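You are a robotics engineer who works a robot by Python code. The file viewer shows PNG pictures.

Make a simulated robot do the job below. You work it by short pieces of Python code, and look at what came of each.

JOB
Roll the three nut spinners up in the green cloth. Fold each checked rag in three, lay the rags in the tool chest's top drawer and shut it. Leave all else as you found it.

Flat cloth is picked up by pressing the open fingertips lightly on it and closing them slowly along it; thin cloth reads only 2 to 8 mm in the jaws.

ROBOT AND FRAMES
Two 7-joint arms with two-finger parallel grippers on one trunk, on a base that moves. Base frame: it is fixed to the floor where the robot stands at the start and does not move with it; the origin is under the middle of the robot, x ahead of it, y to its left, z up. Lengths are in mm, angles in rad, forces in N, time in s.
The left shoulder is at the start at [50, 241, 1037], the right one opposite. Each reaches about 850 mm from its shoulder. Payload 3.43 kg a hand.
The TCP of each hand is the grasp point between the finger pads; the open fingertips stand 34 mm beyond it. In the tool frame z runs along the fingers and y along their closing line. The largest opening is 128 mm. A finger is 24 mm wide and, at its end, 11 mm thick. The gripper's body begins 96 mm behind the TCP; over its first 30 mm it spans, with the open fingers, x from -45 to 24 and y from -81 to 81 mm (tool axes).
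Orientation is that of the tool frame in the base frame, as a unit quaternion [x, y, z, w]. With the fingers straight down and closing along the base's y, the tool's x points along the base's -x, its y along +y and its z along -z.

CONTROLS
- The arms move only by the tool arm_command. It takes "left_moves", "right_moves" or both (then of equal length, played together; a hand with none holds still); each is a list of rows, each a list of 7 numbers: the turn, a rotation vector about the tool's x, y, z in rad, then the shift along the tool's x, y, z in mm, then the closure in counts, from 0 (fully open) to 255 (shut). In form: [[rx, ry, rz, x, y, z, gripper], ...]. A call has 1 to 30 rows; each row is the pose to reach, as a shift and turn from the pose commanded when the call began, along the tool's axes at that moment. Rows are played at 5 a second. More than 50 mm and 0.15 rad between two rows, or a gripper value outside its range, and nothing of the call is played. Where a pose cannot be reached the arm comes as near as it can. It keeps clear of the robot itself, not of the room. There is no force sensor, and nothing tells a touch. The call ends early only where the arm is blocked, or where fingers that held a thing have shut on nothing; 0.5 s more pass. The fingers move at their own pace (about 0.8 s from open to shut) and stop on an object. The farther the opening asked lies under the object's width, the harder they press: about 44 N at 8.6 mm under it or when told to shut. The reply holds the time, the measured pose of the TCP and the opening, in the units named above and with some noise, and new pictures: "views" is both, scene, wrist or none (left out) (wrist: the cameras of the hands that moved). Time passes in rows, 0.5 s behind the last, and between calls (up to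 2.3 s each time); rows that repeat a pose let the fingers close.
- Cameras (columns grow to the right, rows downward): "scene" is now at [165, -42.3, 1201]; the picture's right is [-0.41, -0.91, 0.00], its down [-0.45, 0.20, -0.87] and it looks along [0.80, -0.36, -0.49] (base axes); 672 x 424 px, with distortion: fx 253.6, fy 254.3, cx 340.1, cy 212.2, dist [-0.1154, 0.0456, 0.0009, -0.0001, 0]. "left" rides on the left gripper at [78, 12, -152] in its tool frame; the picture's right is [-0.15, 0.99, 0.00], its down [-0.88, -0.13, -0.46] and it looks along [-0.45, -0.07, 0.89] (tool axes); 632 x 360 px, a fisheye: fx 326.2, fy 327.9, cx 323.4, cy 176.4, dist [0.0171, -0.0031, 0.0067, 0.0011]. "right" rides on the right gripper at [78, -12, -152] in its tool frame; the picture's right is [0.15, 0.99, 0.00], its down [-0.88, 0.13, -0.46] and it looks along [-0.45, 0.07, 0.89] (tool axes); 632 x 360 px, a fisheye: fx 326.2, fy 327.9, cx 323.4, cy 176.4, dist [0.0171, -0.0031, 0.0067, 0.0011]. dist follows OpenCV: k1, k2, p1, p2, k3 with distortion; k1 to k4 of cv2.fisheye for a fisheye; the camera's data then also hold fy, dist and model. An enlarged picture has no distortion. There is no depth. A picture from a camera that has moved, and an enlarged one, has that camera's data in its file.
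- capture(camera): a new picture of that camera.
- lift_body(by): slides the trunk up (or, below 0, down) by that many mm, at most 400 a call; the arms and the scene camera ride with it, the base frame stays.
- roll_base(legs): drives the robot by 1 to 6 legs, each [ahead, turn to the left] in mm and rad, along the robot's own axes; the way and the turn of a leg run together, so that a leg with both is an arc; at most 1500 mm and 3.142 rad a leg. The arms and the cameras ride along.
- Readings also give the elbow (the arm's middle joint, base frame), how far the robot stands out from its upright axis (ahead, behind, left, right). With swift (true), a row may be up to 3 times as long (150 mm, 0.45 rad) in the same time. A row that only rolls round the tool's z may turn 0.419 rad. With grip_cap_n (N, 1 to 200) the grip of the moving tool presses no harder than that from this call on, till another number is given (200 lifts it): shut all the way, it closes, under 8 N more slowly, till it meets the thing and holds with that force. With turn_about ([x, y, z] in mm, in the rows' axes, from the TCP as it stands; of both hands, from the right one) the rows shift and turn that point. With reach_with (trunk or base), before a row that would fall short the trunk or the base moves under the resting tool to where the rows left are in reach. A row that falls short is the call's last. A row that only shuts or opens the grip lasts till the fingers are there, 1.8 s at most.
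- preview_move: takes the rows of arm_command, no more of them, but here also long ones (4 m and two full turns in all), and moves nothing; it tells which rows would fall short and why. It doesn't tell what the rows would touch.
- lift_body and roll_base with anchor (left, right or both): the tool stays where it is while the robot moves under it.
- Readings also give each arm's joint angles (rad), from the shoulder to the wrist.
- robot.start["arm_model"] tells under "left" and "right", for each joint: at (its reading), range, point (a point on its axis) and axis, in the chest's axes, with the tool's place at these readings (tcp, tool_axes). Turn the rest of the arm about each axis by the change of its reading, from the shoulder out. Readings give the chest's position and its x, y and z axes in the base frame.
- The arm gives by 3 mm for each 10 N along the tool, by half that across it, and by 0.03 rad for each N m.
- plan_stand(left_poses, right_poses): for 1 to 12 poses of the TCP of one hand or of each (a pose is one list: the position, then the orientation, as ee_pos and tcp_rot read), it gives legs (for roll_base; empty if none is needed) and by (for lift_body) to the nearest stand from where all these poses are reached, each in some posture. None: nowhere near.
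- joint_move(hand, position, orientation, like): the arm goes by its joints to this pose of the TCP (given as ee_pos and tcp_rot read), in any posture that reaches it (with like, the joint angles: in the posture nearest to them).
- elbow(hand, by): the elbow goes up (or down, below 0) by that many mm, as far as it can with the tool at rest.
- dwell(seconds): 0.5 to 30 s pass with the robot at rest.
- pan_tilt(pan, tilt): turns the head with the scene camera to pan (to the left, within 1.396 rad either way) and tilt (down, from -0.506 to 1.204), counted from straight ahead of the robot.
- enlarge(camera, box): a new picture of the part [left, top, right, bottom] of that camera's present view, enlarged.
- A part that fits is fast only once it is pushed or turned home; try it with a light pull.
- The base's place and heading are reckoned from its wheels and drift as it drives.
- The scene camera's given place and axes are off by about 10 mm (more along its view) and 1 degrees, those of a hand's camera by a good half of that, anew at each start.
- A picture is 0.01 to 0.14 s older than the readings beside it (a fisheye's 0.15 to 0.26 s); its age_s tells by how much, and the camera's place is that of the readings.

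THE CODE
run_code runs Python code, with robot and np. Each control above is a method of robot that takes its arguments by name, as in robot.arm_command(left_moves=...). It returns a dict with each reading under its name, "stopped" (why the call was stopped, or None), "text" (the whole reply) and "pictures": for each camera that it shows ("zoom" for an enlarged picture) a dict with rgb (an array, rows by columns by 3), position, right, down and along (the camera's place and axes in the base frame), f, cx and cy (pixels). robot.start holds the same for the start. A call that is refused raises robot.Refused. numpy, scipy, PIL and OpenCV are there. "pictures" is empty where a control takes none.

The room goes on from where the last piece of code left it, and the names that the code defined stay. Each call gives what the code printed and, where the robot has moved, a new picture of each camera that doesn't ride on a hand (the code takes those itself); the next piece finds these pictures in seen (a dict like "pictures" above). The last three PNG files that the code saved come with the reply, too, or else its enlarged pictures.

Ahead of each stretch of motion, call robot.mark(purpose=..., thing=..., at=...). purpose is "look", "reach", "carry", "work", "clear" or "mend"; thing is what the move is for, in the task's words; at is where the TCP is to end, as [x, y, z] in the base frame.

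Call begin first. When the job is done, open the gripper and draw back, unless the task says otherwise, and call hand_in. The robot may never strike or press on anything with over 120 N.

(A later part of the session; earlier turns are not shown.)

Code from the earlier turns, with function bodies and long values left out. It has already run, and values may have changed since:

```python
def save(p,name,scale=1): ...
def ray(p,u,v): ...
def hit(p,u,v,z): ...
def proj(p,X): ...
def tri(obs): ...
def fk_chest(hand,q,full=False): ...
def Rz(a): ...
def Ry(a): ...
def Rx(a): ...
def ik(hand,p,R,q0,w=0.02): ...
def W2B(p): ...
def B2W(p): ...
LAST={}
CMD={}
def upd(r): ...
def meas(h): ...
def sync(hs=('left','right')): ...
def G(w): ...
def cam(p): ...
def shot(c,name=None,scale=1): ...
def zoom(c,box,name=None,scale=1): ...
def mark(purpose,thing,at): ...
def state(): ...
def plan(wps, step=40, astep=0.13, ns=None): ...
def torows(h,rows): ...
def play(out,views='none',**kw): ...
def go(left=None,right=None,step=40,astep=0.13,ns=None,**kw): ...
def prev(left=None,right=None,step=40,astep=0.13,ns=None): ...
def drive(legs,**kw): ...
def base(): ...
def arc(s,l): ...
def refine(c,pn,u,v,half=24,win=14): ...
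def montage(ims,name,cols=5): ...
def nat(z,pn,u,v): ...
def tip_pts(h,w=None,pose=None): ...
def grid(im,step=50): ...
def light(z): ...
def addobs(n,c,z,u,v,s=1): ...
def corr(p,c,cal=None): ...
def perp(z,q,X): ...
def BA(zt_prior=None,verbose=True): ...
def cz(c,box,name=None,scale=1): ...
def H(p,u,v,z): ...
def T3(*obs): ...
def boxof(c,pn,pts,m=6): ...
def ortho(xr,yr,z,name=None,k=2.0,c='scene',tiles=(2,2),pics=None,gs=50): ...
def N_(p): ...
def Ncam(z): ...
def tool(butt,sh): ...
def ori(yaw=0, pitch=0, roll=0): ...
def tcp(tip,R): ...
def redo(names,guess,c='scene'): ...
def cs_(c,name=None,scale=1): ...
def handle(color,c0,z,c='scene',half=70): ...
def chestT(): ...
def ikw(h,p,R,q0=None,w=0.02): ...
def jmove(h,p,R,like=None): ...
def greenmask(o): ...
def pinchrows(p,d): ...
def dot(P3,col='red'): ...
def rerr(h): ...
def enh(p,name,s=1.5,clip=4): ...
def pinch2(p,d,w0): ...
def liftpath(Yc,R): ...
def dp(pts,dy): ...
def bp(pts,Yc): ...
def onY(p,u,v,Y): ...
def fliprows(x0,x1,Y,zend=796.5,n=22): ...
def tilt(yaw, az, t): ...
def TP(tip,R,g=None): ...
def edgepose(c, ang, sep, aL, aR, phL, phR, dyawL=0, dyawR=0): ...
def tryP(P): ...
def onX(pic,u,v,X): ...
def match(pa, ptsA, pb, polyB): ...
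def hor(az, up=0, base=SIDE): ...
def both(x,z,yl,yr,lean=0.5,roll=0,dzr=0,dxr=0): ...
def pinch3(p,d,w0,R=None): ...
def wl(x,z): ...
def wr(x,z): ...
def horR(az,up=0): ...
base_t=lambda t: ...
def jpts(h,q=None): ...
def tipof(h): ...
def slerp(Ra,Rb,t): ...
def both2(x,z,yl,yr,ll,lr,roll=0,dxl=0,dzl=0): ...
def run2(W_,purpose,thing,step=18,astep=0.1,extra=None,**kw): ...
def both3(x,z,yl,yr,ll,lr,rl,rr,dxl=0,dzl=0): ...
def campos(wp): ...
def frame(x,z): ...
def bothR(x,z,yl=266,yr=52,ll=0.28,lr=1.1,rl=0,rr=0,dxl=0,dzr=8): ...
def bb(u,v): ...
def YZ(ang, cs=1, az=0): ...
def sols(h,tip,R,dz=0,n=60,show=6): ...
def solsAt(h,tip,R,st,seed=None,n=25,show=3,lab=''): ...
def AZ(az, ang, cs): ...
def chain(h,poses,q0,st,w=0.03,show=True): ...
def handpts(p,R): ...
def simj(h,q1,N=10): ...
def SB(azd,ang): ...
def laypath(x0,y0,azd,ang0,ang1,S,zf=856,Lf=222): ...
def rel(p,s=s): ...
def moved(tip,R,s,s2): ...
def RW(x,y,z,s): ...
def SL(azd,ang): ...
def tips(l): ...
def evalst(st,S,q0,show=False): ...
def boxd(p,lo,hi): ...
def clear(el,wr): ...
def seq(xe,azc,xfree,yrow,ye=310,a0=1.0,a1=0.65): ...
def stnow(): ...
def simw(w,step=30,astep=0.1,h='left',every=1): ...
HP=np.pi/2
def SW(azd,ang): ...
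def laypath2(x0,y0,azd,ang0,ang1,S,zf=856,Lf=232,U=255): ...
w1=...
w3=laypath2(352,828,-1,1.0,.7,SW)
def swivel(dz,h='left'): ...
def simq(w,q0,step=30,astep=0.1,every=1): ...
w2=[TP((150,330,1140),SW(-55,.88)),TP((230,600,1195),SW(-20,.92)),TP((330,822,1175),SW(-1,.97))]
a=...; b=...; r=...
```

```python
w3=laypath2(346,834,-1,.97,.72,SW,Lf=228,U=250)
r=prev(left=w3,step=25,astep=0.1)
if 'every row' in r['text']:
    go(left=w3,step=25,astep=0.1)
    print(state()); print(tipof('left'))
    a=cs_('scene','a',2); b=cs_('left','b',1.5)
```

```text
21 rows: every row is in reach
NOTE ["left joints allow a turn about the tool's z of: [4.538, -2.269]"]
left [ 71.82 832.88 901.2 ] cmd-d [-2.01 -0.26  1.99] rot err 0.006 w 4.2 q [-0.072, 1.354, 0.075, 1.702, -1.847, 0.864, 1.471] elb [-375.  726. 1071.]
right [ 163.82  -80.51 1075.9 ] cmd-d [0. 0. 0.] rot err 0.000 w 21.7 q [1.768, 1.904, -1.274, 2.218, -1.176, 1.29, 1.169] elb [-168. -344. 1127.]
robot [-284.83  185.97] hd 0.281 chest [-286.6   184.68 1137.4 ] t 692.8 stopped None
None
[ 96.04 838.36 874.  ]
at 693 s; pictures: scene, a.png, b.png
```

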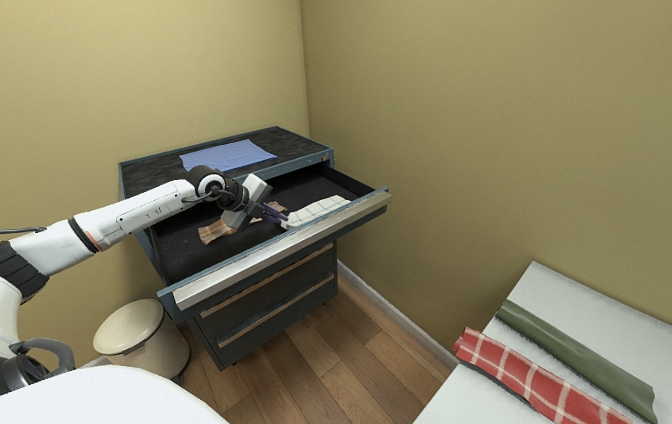

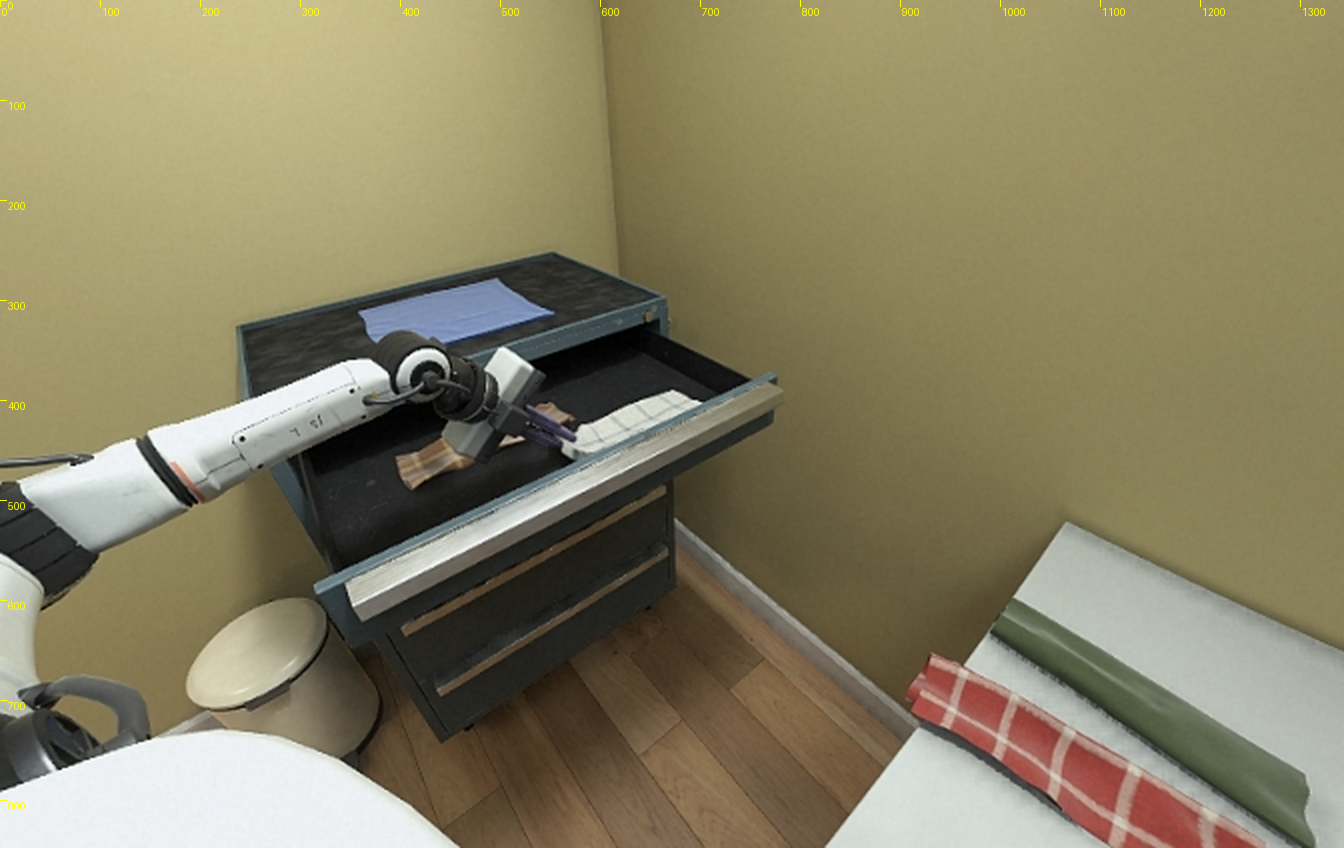

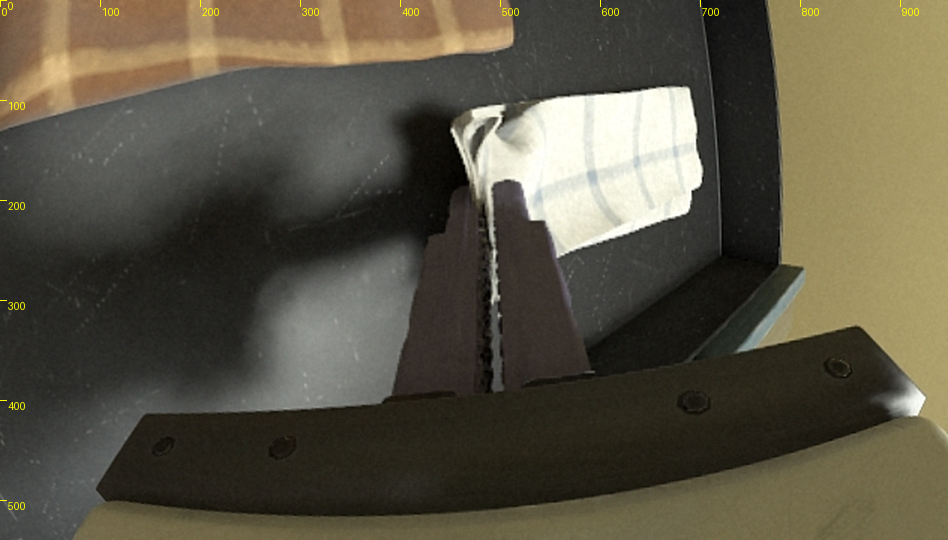

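```python
R=SW(-1,.72)
w1=[TP((95,838,876),R,G(22))]
w2=[TP((76,838,879),R,G(22)),TP((50,838,890),R,G(22)),TP((45,820,965),SW(-6,.85),G(30))]
r=prev(left=w1+w2,step=15,astep=0.1)
if 'every row' in r['text']:
    mark('clear','white checked rag',w2[-1][0])
    go(left=w1,step=15)
    go(left=w2,step=[15,15,25],astep=0.1)
    print(state()); print(tipof('left'))
    z1=cz('scene',[255,180,375,250],'z1',1.6); b=cs_('left','b',1.5)
```

```text
10 rows: every row is in reach
NOTE ["left joints allow a turn about the tool's z of: [4.538, -2.269]"]
NOTE ["left joints allow a turn about the tool's z of: [4.189, -1.745]"]
left [ 17.76 816.17 989.2 ] cmd-d [-1.59 -0.89  2.07] rot err 0.007 w 30.0 q [-0.394, 1.126, 0.787, 1.881, -1.74, 1.157, 1.248] elb [-417.  695. 1021.]
right [ 163.81  -80.41 1075.9 ] cmd-d [-0.01  0.1   0.  ] rot err 0.000 w 21.7 q [1.768, 1.904, -1.274, 2.218, -1.176, 1.29, 1.169] elb [-168. -344. 1127.]
robot [-284.83  185.97] hd 0.281 chest [-286.61  184.78 1137.4 ] t 695.6 stopped None
None
[ 45. 820. 965.]
at 696 s; pictures: scene, z1.png, b.png
```

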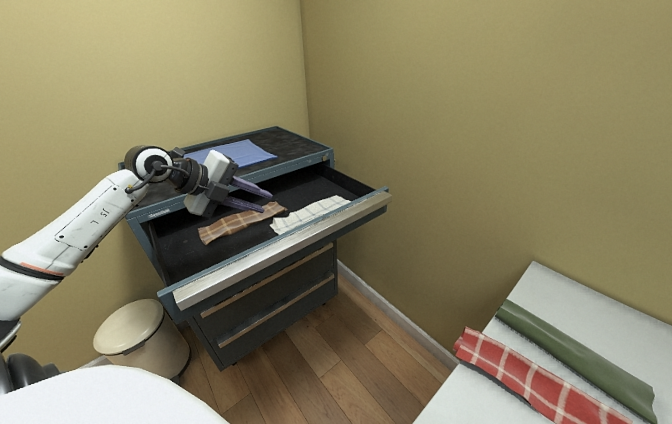

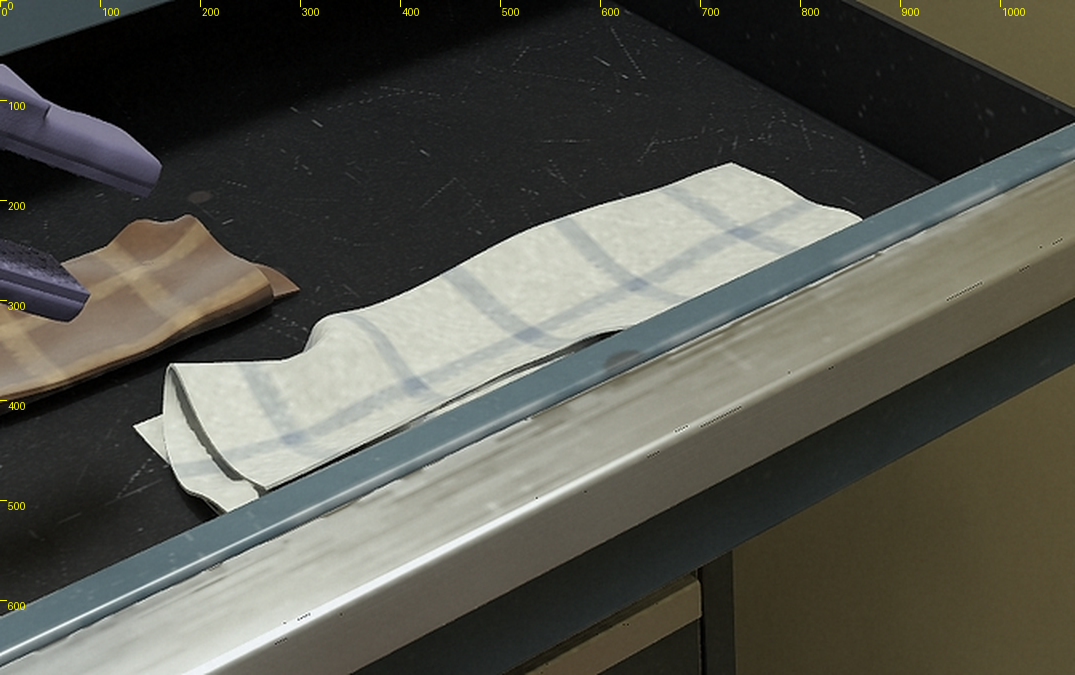

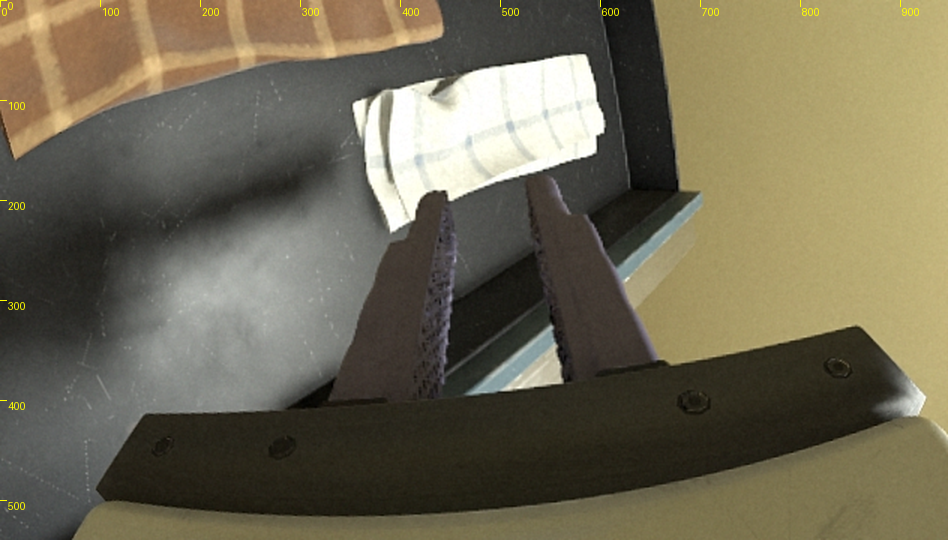

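```python
print('white',[H(b,u,v,860).round() for u,v in [(353,102),(390,231),(595,153),(586,56)]])
w=[TP((60,740,1030),SW(-16,1.0),G(45)),TP((120,520,1040),SL(-35,1.25),G(63)),TP((172,335,955),SL(-54,1.5),G(63)),TP((186,342,855),SL(-60,HP),G(63)),TP((190,358,815),SL(-67,HP),G(63)),TP((193,357,773),SL(-74,HP),G(63))]
simq(w,LAST['left_joint angles'],step=35,every=1); r=prev(left=w,step=35,astep=0.1)
```

```text
white [array([ 64., 876., 860.]), array([ 64., 797., 860.]), array([306., 779., 860.]), array([322., 870., 860.])]
[ 49. 794. 994.] [-0.37  1.12  0.82  1.92 -1.68  1.18  1.24] elb [-415.  696. 1020.] wr [-164.  785. 1159.] clr 169
[  54.  768. 1018.] [-0.35  1.12  0.84  1.97 -1.62  1.19  1.24] elb [-413.  696. 1018.] wr [-167.  772. 1173.] clr 174
[  60.  740. 1030.] [-0.33  1.1   0.84  2.02 -1.58  1.18  1.23] elb [-412.  694. 1012.] wr [-168.  759. 1174.] clr 170
[  66.  710. 1032.] [-0.32  1.08  0.81  2.05 -1.53  1.15  1.21] elb [-411.  692. 1008.] wr [-163.  748. 1168.] clr 165
[  74.  680. 1033.] [-0.3   1.08  0.76  2.09 -1.49  1.12  1.19] elb [-408.  692. 1005.] wr [-156.  737. 1162.] clr 160
[  83.  648. 1035.] [-0.27  1.08  0.69  2.11 -1.45  1.07  1.17] elb [-404.  693. 1004.] wr [-146.  724. 1156.] clr 155
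[  92.  616. 1036.] [-0.23  1.09  0.61  2.14 -1.41  1.01  1.16] elb [-398.  696. 1005.] wr [-134.  710. 1149.] clr 149
[ 102.  584. 1037.] [-0.18  1.11  0.5   2.16 -1.38  0.95  1.14] elb [-389.  699. 1007.] wr [-121.  696. 1141.] clr 142
[ 111.  552. 1039.] [-0.09  1.12  0.36  2.17 -1.35  0.9   1.11] elb [-378.  703. 1007.] wr [-106.  682. 1133.] clr 132
[ 120.  520. 1040.] [ 0.02  1.1   0.22  2.17 -1.34  0.86  1.08] elb [-361.  704. 1001.] wr [ -90.  667. 1125.] clr 118
[ 129.  485. 1038.] [ 0.13  1.04  0.07  2.18 -1.38  0.83  1.08] elb [-343.  699.  986.] wr [ -75.  646. 1112.] clr 97
[ 139.  445. 1028.] [ 0.21  0.95 -0.07  2.19 -1.45  0.8   1.08] elb [-321.  688.  965.] wr [ -58.  619. 1092.] clr 70
[ 148.  405. 1014.] [ 0.25  0.85 -0.2   2.18 -1.51  0.78  1.04] elb [-301.  671.  941.] wr [ -40.  591. 1067.] clr 48
[157. 370. 996.] [ 0.27  0.74 -0.29  2.13 -1.53  0.76  0.94] elb [-286.  650.  919.] wr [ -22.  568. 1038.] clr 49
[166. 345. 976.] [ 0.27  0.65 -0.35  2.05 -1.49  0.76  0.78] elb [-275.  628.  900.] wr [  -4.  553. 1006.] clr 64
[172. 335. 955.] [ 0.25  0.56 -0.35  1.94 -1.39  0.82  0.58] elb [-268.  607.  884.] wr [ 14. 553. 974.] clr 77
[178. 336. 925.] [ 0.24  0.5  -0.34  1.81 -1.3   0.89  0.4 ] elb [-266.  589.  874.] wr [ 27. 559. 938.] clr 92
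[182. 338. 887.] [ 0.23  0.43 -0.32  1.65 -1.23  0.98  0.2 ] elb [-260.  572.  864.] wr [ 39. 567. 893.] clr 104
[186. 342. 855.] [ 0.25  0.38 -0.31  1.48 -1.17  1.08  0.05] elb [-249.  559.  860.] wr [ 51. 576. 855.] clr 99
[188. 351. 834.] [ 0.32  0.36 -0.32  1.31 -1.13  1.2  -0.05] elb [-229.  559.  865.] wr [ 68. 593. 834.] clr 82
[190. 358. 815.] [ 0.39  0.33 -0.33  1.14 -1.11  1.31 -0.13] elb [-207.  558.  872.] wr [ 84. 607. 815.] clr 71
[192. 358. 794.] [ 0.48  0.29 -0.36  0.94 -1.11  1.41 -0.23] elb [-180.  553.  881.] wr [101. 612. 794.] clr 75
[193. 357. 773.] [ 0.59  0.24 -0.39  0.67 -1.12  1.53 -0.36] elb [-146.  545.  897.] wr [119. 617. 773.] clr 83
err 0.0 margin 0.32 minclr 48.044530861709696
23 rows: every row is in reach
at 696 s; pictures: scene
```

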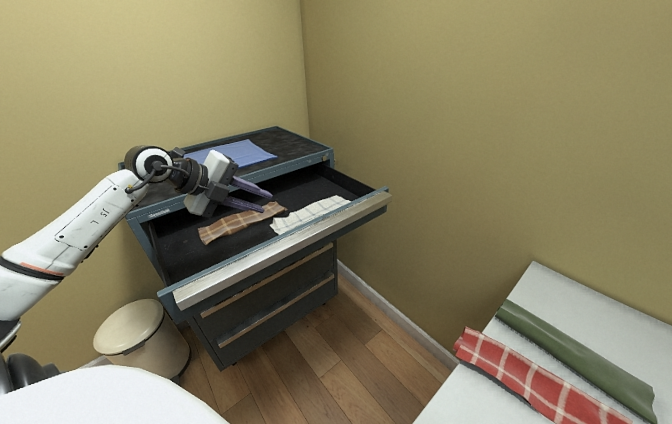

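```python
w=[TP((50,730,1030),SW(-18,1.0),G(45)),TP((68,500,1035),SL(-38,1.28),G(63)),TP((100,335,945),SL(-54,1.52),G(63)),TP((145,338,865),SL(-59,HP),G(63)),TP((184,358,815),SL(-66,HP),G(63)),TP((193,357,773),SL(-74,HP),G(63))]
simq(w,LAST['left_joint angles'],step=35,every=1); r=prev(left=w,step=35,astep=0.1)
```

```text
[ 46. 791. 994.] [-0.37  1.11  0.83  1.93 -1.67  1.19  1.22] elb [-416.  695. 1017.] wr [-167.  784. 1160.] clr 168
[  48.  761. 1019.] [-0.35  1.1   0.87  1.99 -1.6   1.22  1.21] elb [-415.  693. 1014.] wr [-173.  770. 1174.] clr 173
[  50.  730. 1030.] [-0.34  1.07  0.88  2.04 -1.55  1.22  1.19] elb [-416.  689. 1004.] wr [-177.  757. 1174.] clr 170
[  52.  698. 1031.] [-0.34  1.03  0.86  2.09 -1.5   1.21  1.17] elb [-416.  684.  995.] wr [-177.  745. 1167.] clr 163
[  54.  665. 1032.] [-0.33  1.    0.83  2.14 -1.46  1.19  1.15] elb [-416.  679.  987.] wr [-175.  731. 1159.] clr 156
[  56.  631. 1033.] [-0.32  0.98  0.79  2.18 -1.42  1.16  1.13] elb [-415.  675.  980.] wr [-171.  717. 1151.] clr 147
[  59.  597. 1033.] [-0.3   0.96  0.74  2.22 -1.39  1.13  1.11] elb [-412.  672.  974.] wr [-165.  703. 1142.] clr 139
[  62.  564. 1034.] [-0.28  0.95  0.67  2.26 -1.36  1.09  1.08] elb [-408.  670.  968.] wr [-157.  688. 1132.] clr 129
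[  65.  531. 1035.] [-0.24  0.93  0.58  2.28 -1.33  1.05  1.05] elb [-402.  669.  963.] wr [-147.  673. 1123.] clr 120
[  68.  500. 1035.] [-0.2   0.92  0.49  2.3  -1.31  1.01  1.02] elb [-393.  668.  957.] wr [-136.  659. 1112.] clr 109
[  72.  467. 1031.] [-0.16  0.89  0.38  2.33 -1.34  0.96  1.01] elb [-386.  663.  948.] wr [-127.  638. 1098.] clr 99
[  76.  431. 1021.] [-0.13  0.85  0.24  2.36 -1.4   0.9   0.98] elb [-377.  654.  935.] wr [-116.  613. 1077.] clr 87
[  80.  396. 1005.] [-0.1   0.78  0.1   2.36 -1.46  0.86  0.93] elb [-368.  640.  917.] wr [-104.  588. 1051.] clr 81
[ 86. 365. 986.] [-0.08  0.7  -0.03  2.32 -1.49  0.83  0.83] elb [-360.  621.  898.] wr [ -91.  567. 1021.] clr 86
[ 92. 344. 965.] [-0.07  0.61 -0.11  2.25 -1.47  0.84  0.69] elb [-352.  601.  882.] wr [-76. 554. 990.] clr 98
[100. 335. 945.] [-0.05  0.54 -0.15  2.14 -1.39  0.89  0.52] elb [-344.  583.  869.] wr [-59. 553. 959.] clr 107
[112. 335. 921.] [-0.03  0.49 -0.17  2.01 -1.34  0.94  0.39] elb [-333.  571.  862.] wr [-41. 558. 930.] clr 111
[127. 336. 892.] [ 0.02  0.43 -0.19  1.86 -1.28  1.01  0.25] elb [-316.  559.  855.] wr [-18. 563. 897.] clr 112
[145. 338. 865.] [ 0.09  0.38 -0.21  1.68 -1.24  1.08  0.13] elb [-294.  548.  850.] wr [  6. 569. 865.] clr 106
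[167. 349. 839.] [ 0.21  0.34 -0.23  1.44 -1.2   1.2   0.01] elb [-256.  548.  854.] wr [ 42. 588. 839.] clr 87
[184. 358. 815.] [ 0.34  0.3  -0.25  1.19 -1.18  1.32 -0.1 ] elb [-217.  547.  864.] wr [ 74. 605. 815.] clr 73
[191. 358. 793.] [ 0.46  0.26 -0.28  0.95 -1.18  1.44 -0.22] elb [-182.  544.  876.] wr [ 99. 611. 793.] clr 76
[193. 357. 773.] [ 0.59  0.22 -0.32  0.67 -1.19  1.55 -0.35] elb [-145.  539.  895.] wr [119. 617. 773.] clr 84
err 0.0 margin 0.15 minclr 73.14531906651942
23 rows: every row is in reach
at 696 s; pictures: scene
```

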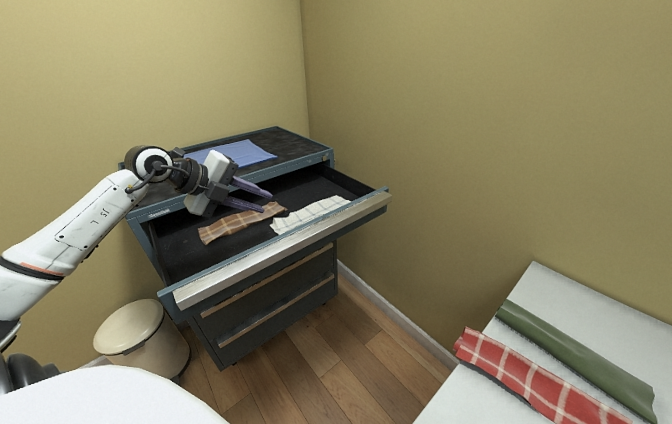

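```python
mark('reach','red checked rag',tcp((203,311,792),SL(-76,HP)))
go(left=w[:2],step=35,astep=0.1); print(state())
rows=plan({'left':w[2:]},28,0.1,None)['left']; e,m,o=evalst(stnow(),tips(rows),LAST['left_joint angles']); mc=min(clear(el,wr) for q,el,wr in o); print(e,m,mc)
r=prev(left=w[2:],step=28,astep=0.1)
if mc>65 and 'every row' in r['text']:
    go(left=w[2:],step=28,astep=0.1)
    r=robot.pan_tilt(pan=0.25,tilt=0.8); upd(r)
    print(state())
    a=cs_('scene','a',2); z3=cz('left',[210,40,430,230],'z3',1.4)
```

```text
NOTE ["left joints allow a turn about the tool's z of: [4.014, -2.269]"]
left [  41.76  518.45 1045.7 ] cmd-d [-0.57 -1.61  0.95] rot err 0.008 w 63.1 q [-0.215, 0.941, 0.496, 2.311, -1.314, 0.99, 1.026] elb [-396.  670.  962.]
right [ 163.82  -80.51 1075.9 ] cmd-d [0. 0. 0.] rot err 0.000 w 21.7 q [1.768, 1.902, -1.272, 2.217, -1.176, 1.292, 1.171] elb [-167. -343. 1126.]
robot [-284.83  185.97] hd 0.281 chest [-286.6   184.68 1136.7 ] t 698.1 stopped None
None
2.3978062609380503e-05 0.12647528645781936 73.14533801236406
16 rows: every row is in reach
NOTE ["left joints allow a turn about the tool's z of: [2.618, -3.491]"]
left [183.84 390.53 773.8 ] cmd-d [0.21 0.85 0.8 ] rot err 0.005 w 63.1 q [0.59, 0.246, -0.396, 0.688, -1.114, 1.518, -0.354] elb [-149.  546.  895.]
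right [ 163.92  -80.5  1075.9 ] cmd-d [0.1  0.01 0.  ] rot err 0.000 w 21.7 q [1.768, 1.902, -1.272, 2.217, -1.175, 1.292, 1.171] elb [-167. -343. 1126.]
robot [-284.83  185.97] hd 0.281 chest [-286.6   184.68 1136.6 ] t 703.1 stopped None
None
at 703 s; pictures: scene, a.png, z3.png
```

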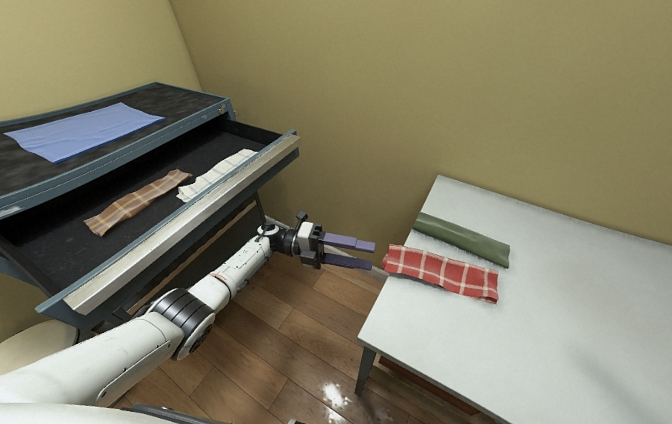

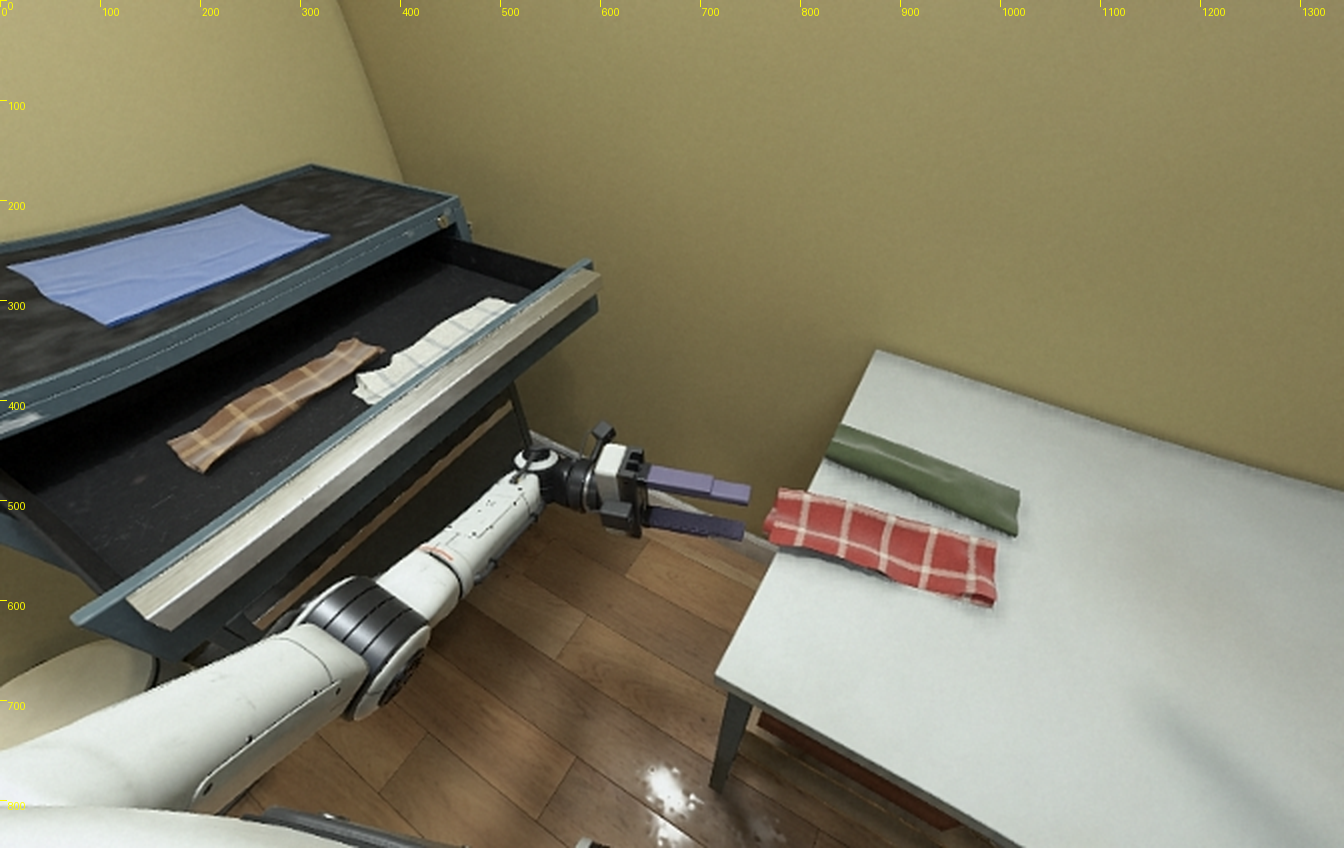

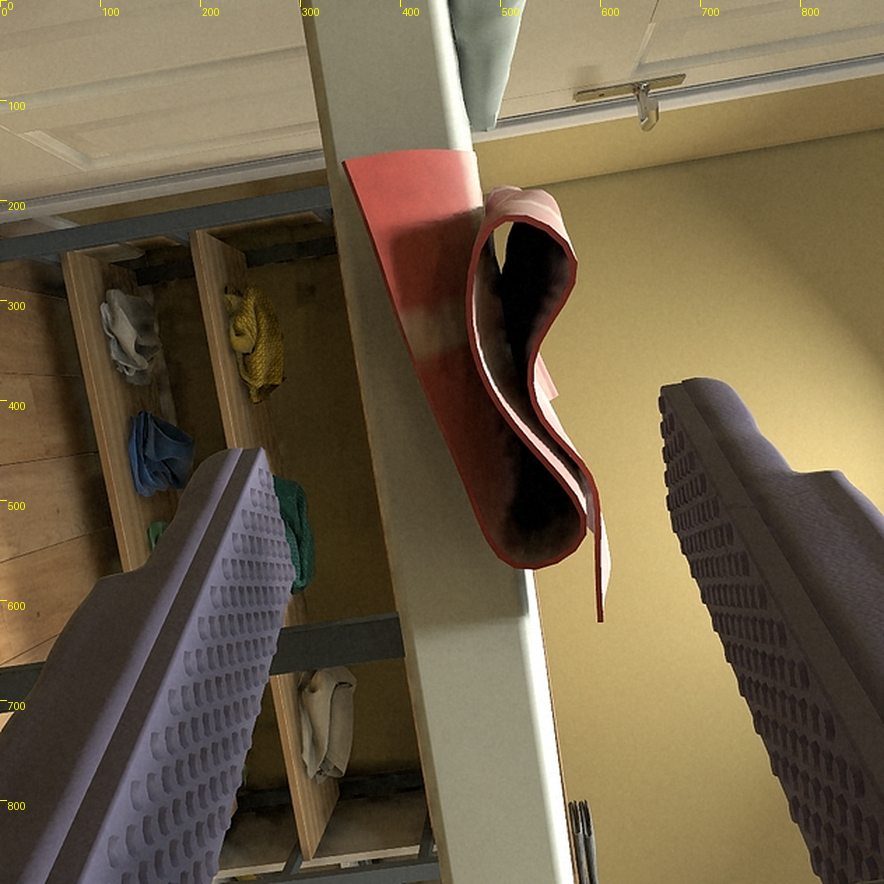

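```python
z1=cz('scene',[345,215,445,295],'z1',1.5)
print('slab top',onY(z3,533,580,305.5),onY(z3,470,140,303),'bottom',onY(z3,404,640,305.5),onY(z3,323,150,303))
for n,(u,v) in [('bot corner',(343,161)),('bot mid',(420,380)),('low fold',(530,567)),('top near',(600,621)),('top far',(530,216)),('top mid',(533,380))]:
    print(n,[onY(z3,u,v,Y).round() for Y in (315,325,335)])
print('edge',H(z1,478,520,779))
```

```text
slab top [167.11 305.5  781.24] [255.83 303.   780.93] bottom [158.11 305.5  752.3 ] [258.54 303.   751.78]
bot corner [array([254., 315., 757.]), array([252., 325., 758.]), array([250., 335., 759.])]
bot mid [array([211., 315., 765.]), array([211., 325., 766.]), array([211., 335., 766.])]
low fold [array([172., 315., 781.]), array([173., 325., 781.]), array([175., 335., 781.])]
top near [array([159., 315., 794.]), array([161., 325., 793.]), array([163., 335., 793.])]
top far [array([238., 315., 790.]), array([237., 325., 790.]), array([236., 335., 790.])]
top mid [array([208., 315., 787.]), array([208., 325., 786.]), array([208., 335., 786.])]
edge [153.25 293.99 779.  ]
at 703 s; pictures: z1.png
```

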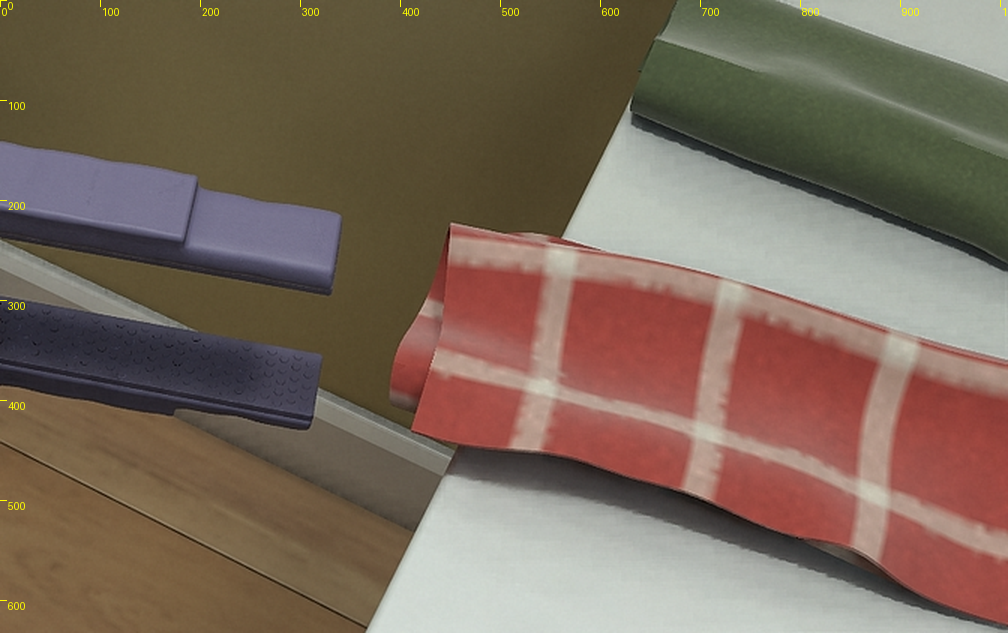

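```python
R=SL(-75,HP)
w=[TP((200,333,776),R,G(63)),TP((206,311,778),R,G(63)),TP((206,311,788),R,G(63)),TP((206,313,798),R,G(63)),TP((206,311,807),R,G(63))]
r=prev(left=w,step=12,astep=0.1)
if 'every row' in r['text']:
    go(left=w,step=12,astep=0.1)
    print(state())
    z1=cz('scene',[345,215,445,295],'z1',1.5); z2=cz('left',[210,40,430,230],'z2',1.4)
```

```text
8 rows: every row is in reach
NOTE ["left joints allow a turn about the tool's z of: [2.793, -3.316]"]
left [196.86 343.93 807.4 ] cmd-d [-0.34  0.09  0.4 ] rot err 0.006 w 63.1 q [0.555, 0.22, -0.433, 0.897, -1.131, 1.401, -0.208] elb [-154.  537.  888.]
right [ 163.82  -80.51 1075.9 ] cmd-d [0. 0. 0.] rot err 0.000 w 21.7 q [1.768, 1.902, -1.272, 2.217, -1.175, 1.292, 1.171] elb [-167. -343. 1126.]
robot [-284.83  185.97] hd 0.281 chest [-286.7   184.67 1136.6 ] t 705.1 stopped None
None
at 705 s; pictures: scene, z1.png, z2.png
```

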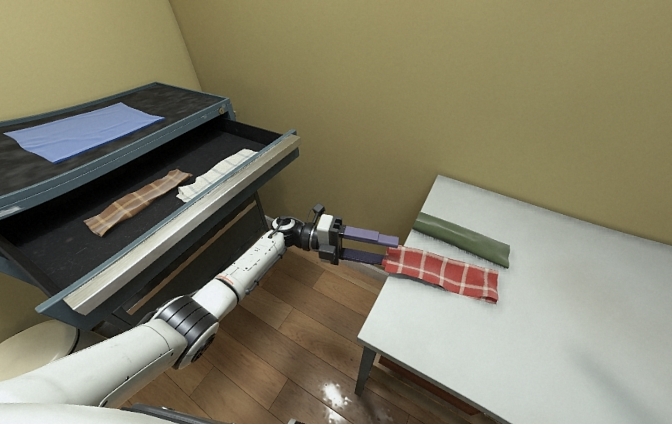

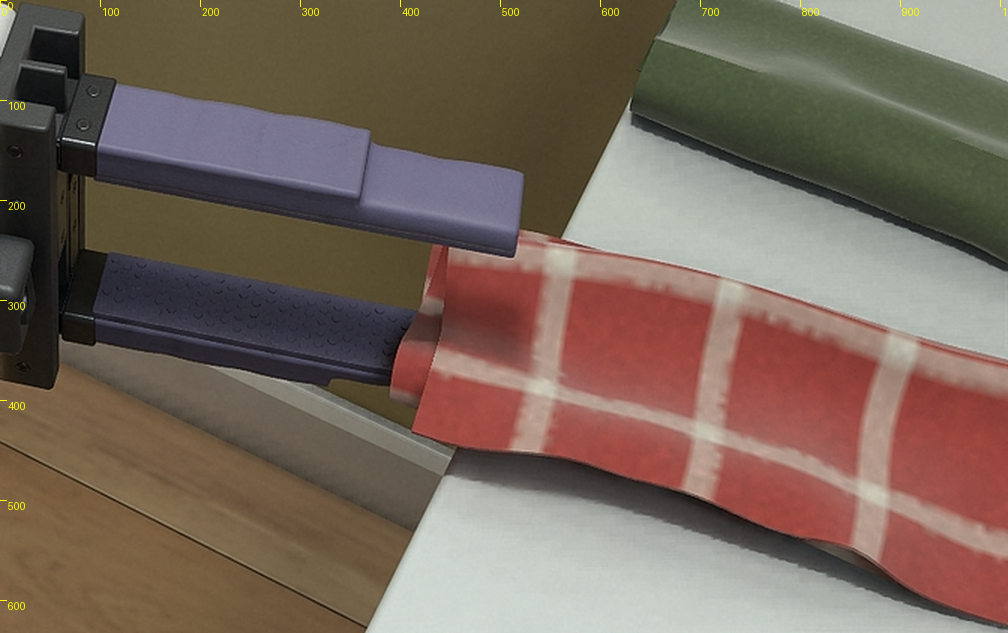

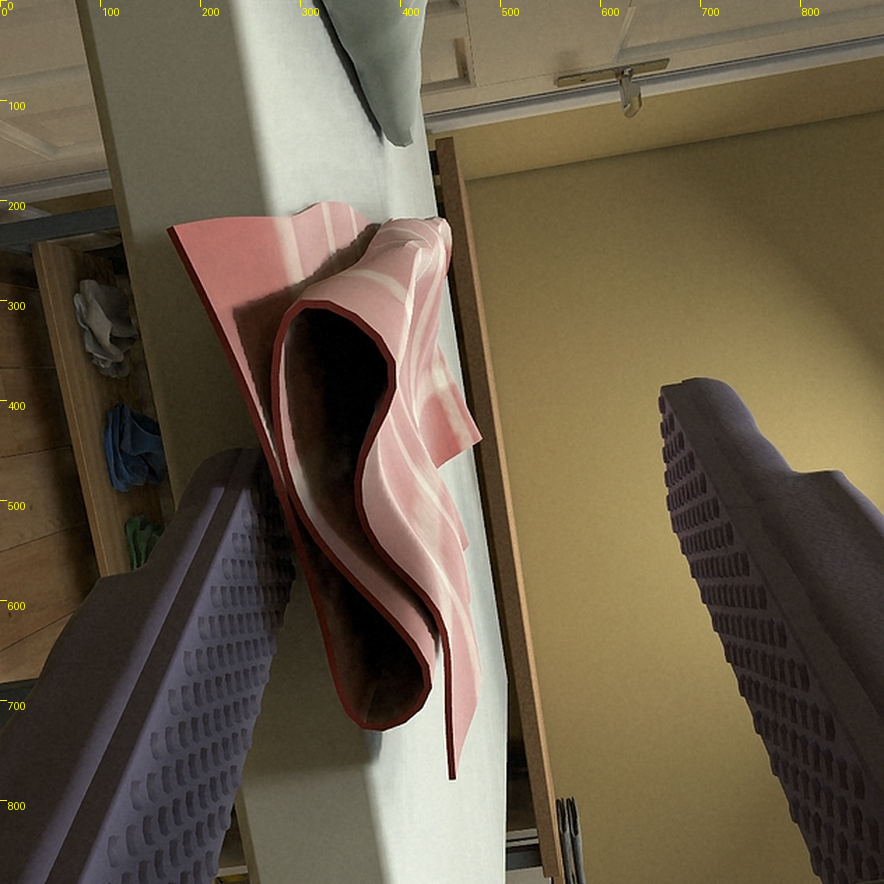

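```python
w=[TP((206,310.5,802),R,G(44)),TP((206,310,797),R,G(24)),TP((206,310,793),R,255),TP((206,310,793),R,255)]
go(left=w,ns=[2,2,2,1])
print(state())
z1=cz('scene',[345,215,445,295],'z1',1.5); z2=cz('left',[210,40,430,230],'z2',1.4)
def SR(azd,ang): return AZ(np.radians(azd),ang,1)@Ry(np.radians(7))
w1=[TP((204,302,826),SR(-82,1.48)),TP((206,272,885),SR(-82,1.28)),TP((212,212,970),SR(-80,1.0)),TP((205,195,1050),SR(-74,.85))]
w2=[TP((170,340,1140),SR(-50,.88)),TP((120,600,1190),SR(-16,.9)),TP((70,800,1170),SR(-1,.9))]
w3=laypath2(85,815,-1,.9,.65,SR,Lf=226,U=240)
simq(w1+w2+w3,LAST['left_joint angles'],every=2)
```

```text
NOTE ["left joints allow a turn about the tool's z of: [2.618, -3.316]"]
left [197.65 343.11 793.3 ] cmd-d [0.45 0.27 0.3 ] rot err 0.005 w 3.4 q [0.571, 0.201, -0.435, 0.815, -1.127, 1.419, -0.267] elb [-147.  531.  890.]
right [ 163.92  -80.5  1075.9 ] cmd-d [0.1  0.01 0.  ] rot err 0.000 w 21.7 q [1.768, 1.902, -1.272, 2.217, -1.176, 1.292, 1.171] elb [-167. -343. 1126.]
robot [-284.83  185.97] hd 0.281 chest [-286.6   184.68 1136.7 ] t 706.5 stopped None
None
[205. 307. 809.] [ 0.55  0.24 -0.45  0.96 -1.16  1.37 -0.16] elb [-157.  541.  887.] wr [135. 568. 821.] clr 108
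[204. 294. 844.] [ 0.55  0.31 -0.5   1.23 -1.25  1.26  0.08] elb [-166.  559.  891.] wr [135. 552. 886.] clr 116
[206. 272. 885.] [ 0.62  0.35 -0.57  1.44 -1.39  1.2   0.35] elb [-153.  573.  907.] wr [138. 522. 962.] clr 102
[210. 240. 926.] [ 0.76  0.33 -0.66  1.58 -1.57  1.19  0.66] elb [-124.  576.  931.] wr [ 139.  476. 1038.] clr 99
[212. 212. 970.] [ 0.94  0.27 -0.74  1.63 -1.7   1.27  0.93] elb [-83. 567. 969.] wr [ 140.  428. 1115.] clr 114
[ 209.  197. 1026.] [ 1.11  0.21 -0.77  1.68 -1.78  1.37  1.2 ] elb [ -50.  558. 1014.] wr [ 126.  393. 1193.] clr 144
[ 202.  203. 1070.] [ 1.23  0.2  -0.77  1.74 -1.82  1.46  1.41] elb [ -38.  559. 1046.] wr [ 101.  381. 1245.] clr 164
[ 190.  248. 1104.] [ 1.26  0.3  -0.69  1.86 -1.82  1.53  1.58] elb [ -48.  587. 1060.] wr [  65.  413. 1278.] clr 156
[ 176.  311. 1130.] [ 1.28  0.43 -0.6   1.96 -1.79  1.6   1.69] elb [ -70.  622. 1070.] wr [  28.  458. 1302.] clr 149
[ 164.  367. 1148.] [ 1.29  0.54 -0.52  2.02 -1.76  1.66  1.77] elb [ -93.  650. 1078.] wr [  -3.  493. 1319.] clr 150
[ 154.  423. 1164.] [ 1.3   0.65 -0.44  2.04 -1.74  1.71  1.82] elb [-118.  673. 1086.] wr [ -29.  527. 1333.] clr 155
[ 143.  481. 1177.] [ 1.3   0.76 -0.37  2.04 -1.73  1.75  1.84] elb [-146.  693. 1093.] wr [ -52.  561. 1346.] clr 162
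[ 132.  541. 1187.] [ 1.28  0.87 -0.3   2.02 -1.73  1.78  1.84] elb [-176.  710. 1096.] wr [ -73.  594. 1354.] clr 165
[ 120.  600. 1190.] [ 1.24  0.97 -0.24  2.   -1.75  1.78  1.82] elb [-208.  722. 1097.] wr [ -91.  626. 1357.] clr 166
[ 103.  665. 1188.] [ 1.14  1.09 -0.14  1.92 -1.73  1.75  1.71] elb [-246.  732. 1094.] wr [-109.  675. 1355.] clr 163
[  85.  734. 1183.] [ 1.01  1.19 -0.02  1.81 -1.72  1.71  1.58] elb [-281.  737. 1092.] wr [-127.  728. 1350.] clr 168
[  72.  786. 1175.] [ 0.89  1.24  0.08  1.73 -1.75  1.68  1.5 ] elb [-300.  737. 1089.] wr [-139.  765. 1342.] clr 172
[  74.  807. 1152.] [ 0.74  1.22  0.19  1.72 -1.8   1.63  1.47] elb [-306.  735. 1074.] wr [-137.  778. 1319.] clr 161
[  85.  815. 1098.] [ 0.52  1.11  0.34  1.76 -1.89  1.58  1.41] elb [-306.  723. 1032.] wr [-125.  786. 1265.] clr 126
[  63.  815. 1075.] [ 0.4   1.08  0.47  1.81 -1.9   1.63  1.38] elb [-316.  716. 1016.] wr [-140.  786. 1250.] clr 119
[  23.  816. 1040.] [ 0.23  0.98  0.69  1.89 -1.93  1.73  1.31] elb [-330.  699.  982.] wr [-173.  787. 1223.] clr 110
[ -12.  817. 1007.] [ 0.1   0.88  0.85  1.95 -1.95  1.79  1.22] elb [-344.  678.  954.] wr [-203.  787. 1196.] clr 113
[-48. 817. 971.] [-0.01  0.78  0.98  1.99 -1.97  1.83  1.11] elb [-360.  653.  927.] wr [-234.  788. 1165.] clr 112
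[-85. 818. 932.] [-0.11  0.67  1.09  2.01 -1.99  1.84  0.99] elb [-379.  625.  906.] wr [-265.  788. 1131.] clr 123
[-120.  819.  906.] [-0.19  0.61  1.18  2.01 -1.98  1.85  0.89] elb [-395.  604.  895.] wr [-294.  789. 1110.] clr 133
[-155.  819.  874.] [-0.26  0.55  1.24  2.   -2.    1.86  0.79] elb [-413.  584.  889.] wr [-318.  789. 1087.] clr 145
err 0.0 margin 0.15 minclr 98.39717164081253
at 707 s; pictures: scene, z1.png, z2.png
```

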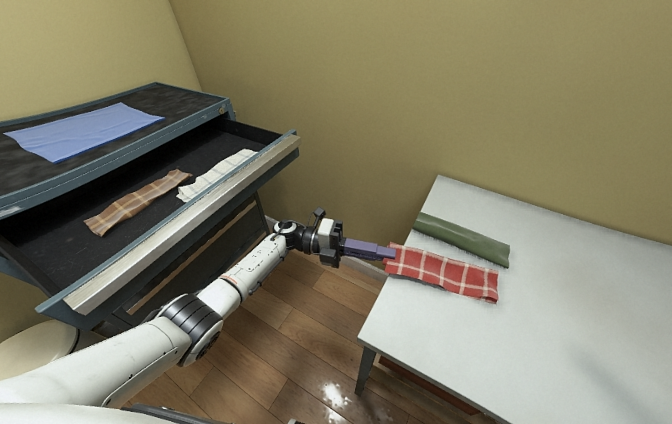

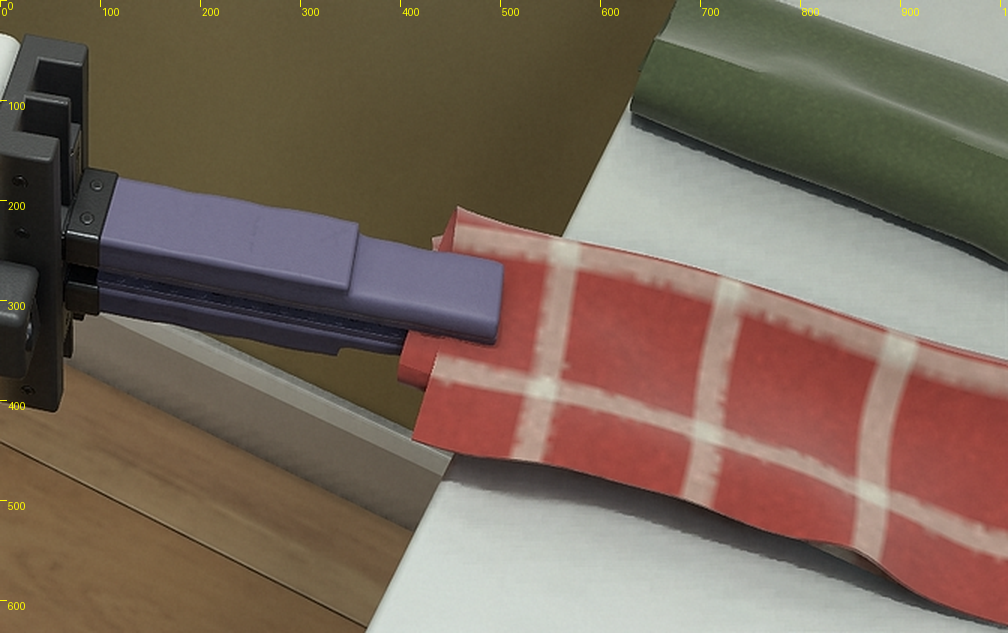

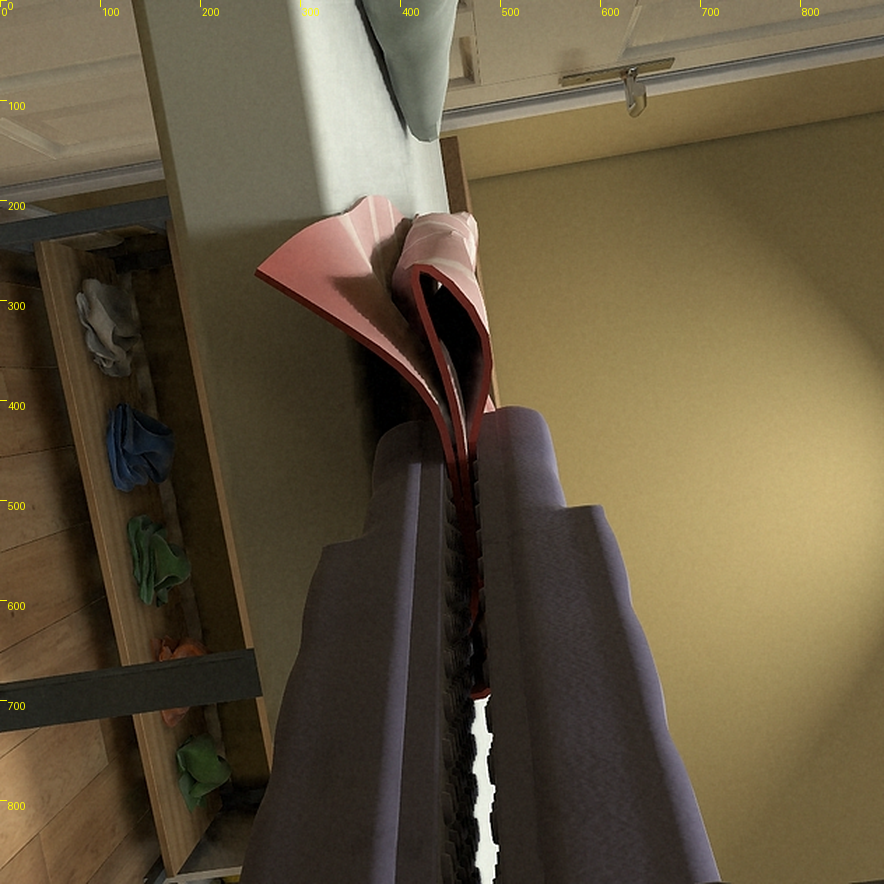

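```python
r=prev(left=w1,step=25,astep=0.08)
if 'every row' in r['text']:
    mark('carry','red checked rag',w3[-1][0])
    go(left=w1,step=25,astep=0.08)
    print(state())
    a=cs_('scene','a',2); b=cs_('left','b',1.5)
```

```text
14 rows: every row is in reach
NOTE ["left joints allow a turn about the tool's z of: [4.189, -1.745]"]
left [ 194.43  218.1  1072.7 ] cmd-d [ 0.4  -0.13  0.43] rot err 0.002 w 3.4 q [1.199, 0.19, -0.787, 1.686, -1.798, 1.428, 1.306] elb [ -38.  554. 1039.]
right [ 163.91  -80.4  1075.8 ] cmd-d [ 0.09  0.11 -0.1 ] rot err 0.000 w 21.7 q [1.768, 1.904, -1.274, 2.218, -1.176, 1.29, 1.169] elb [-168. -344. 1127.]
robot [-284.83  185.97] hd 0.281 chest [-286.51  184.79 1137.4 ] t 709.8 stopped None
None
at 711 s; pictures: scene, a.png, b.png
```

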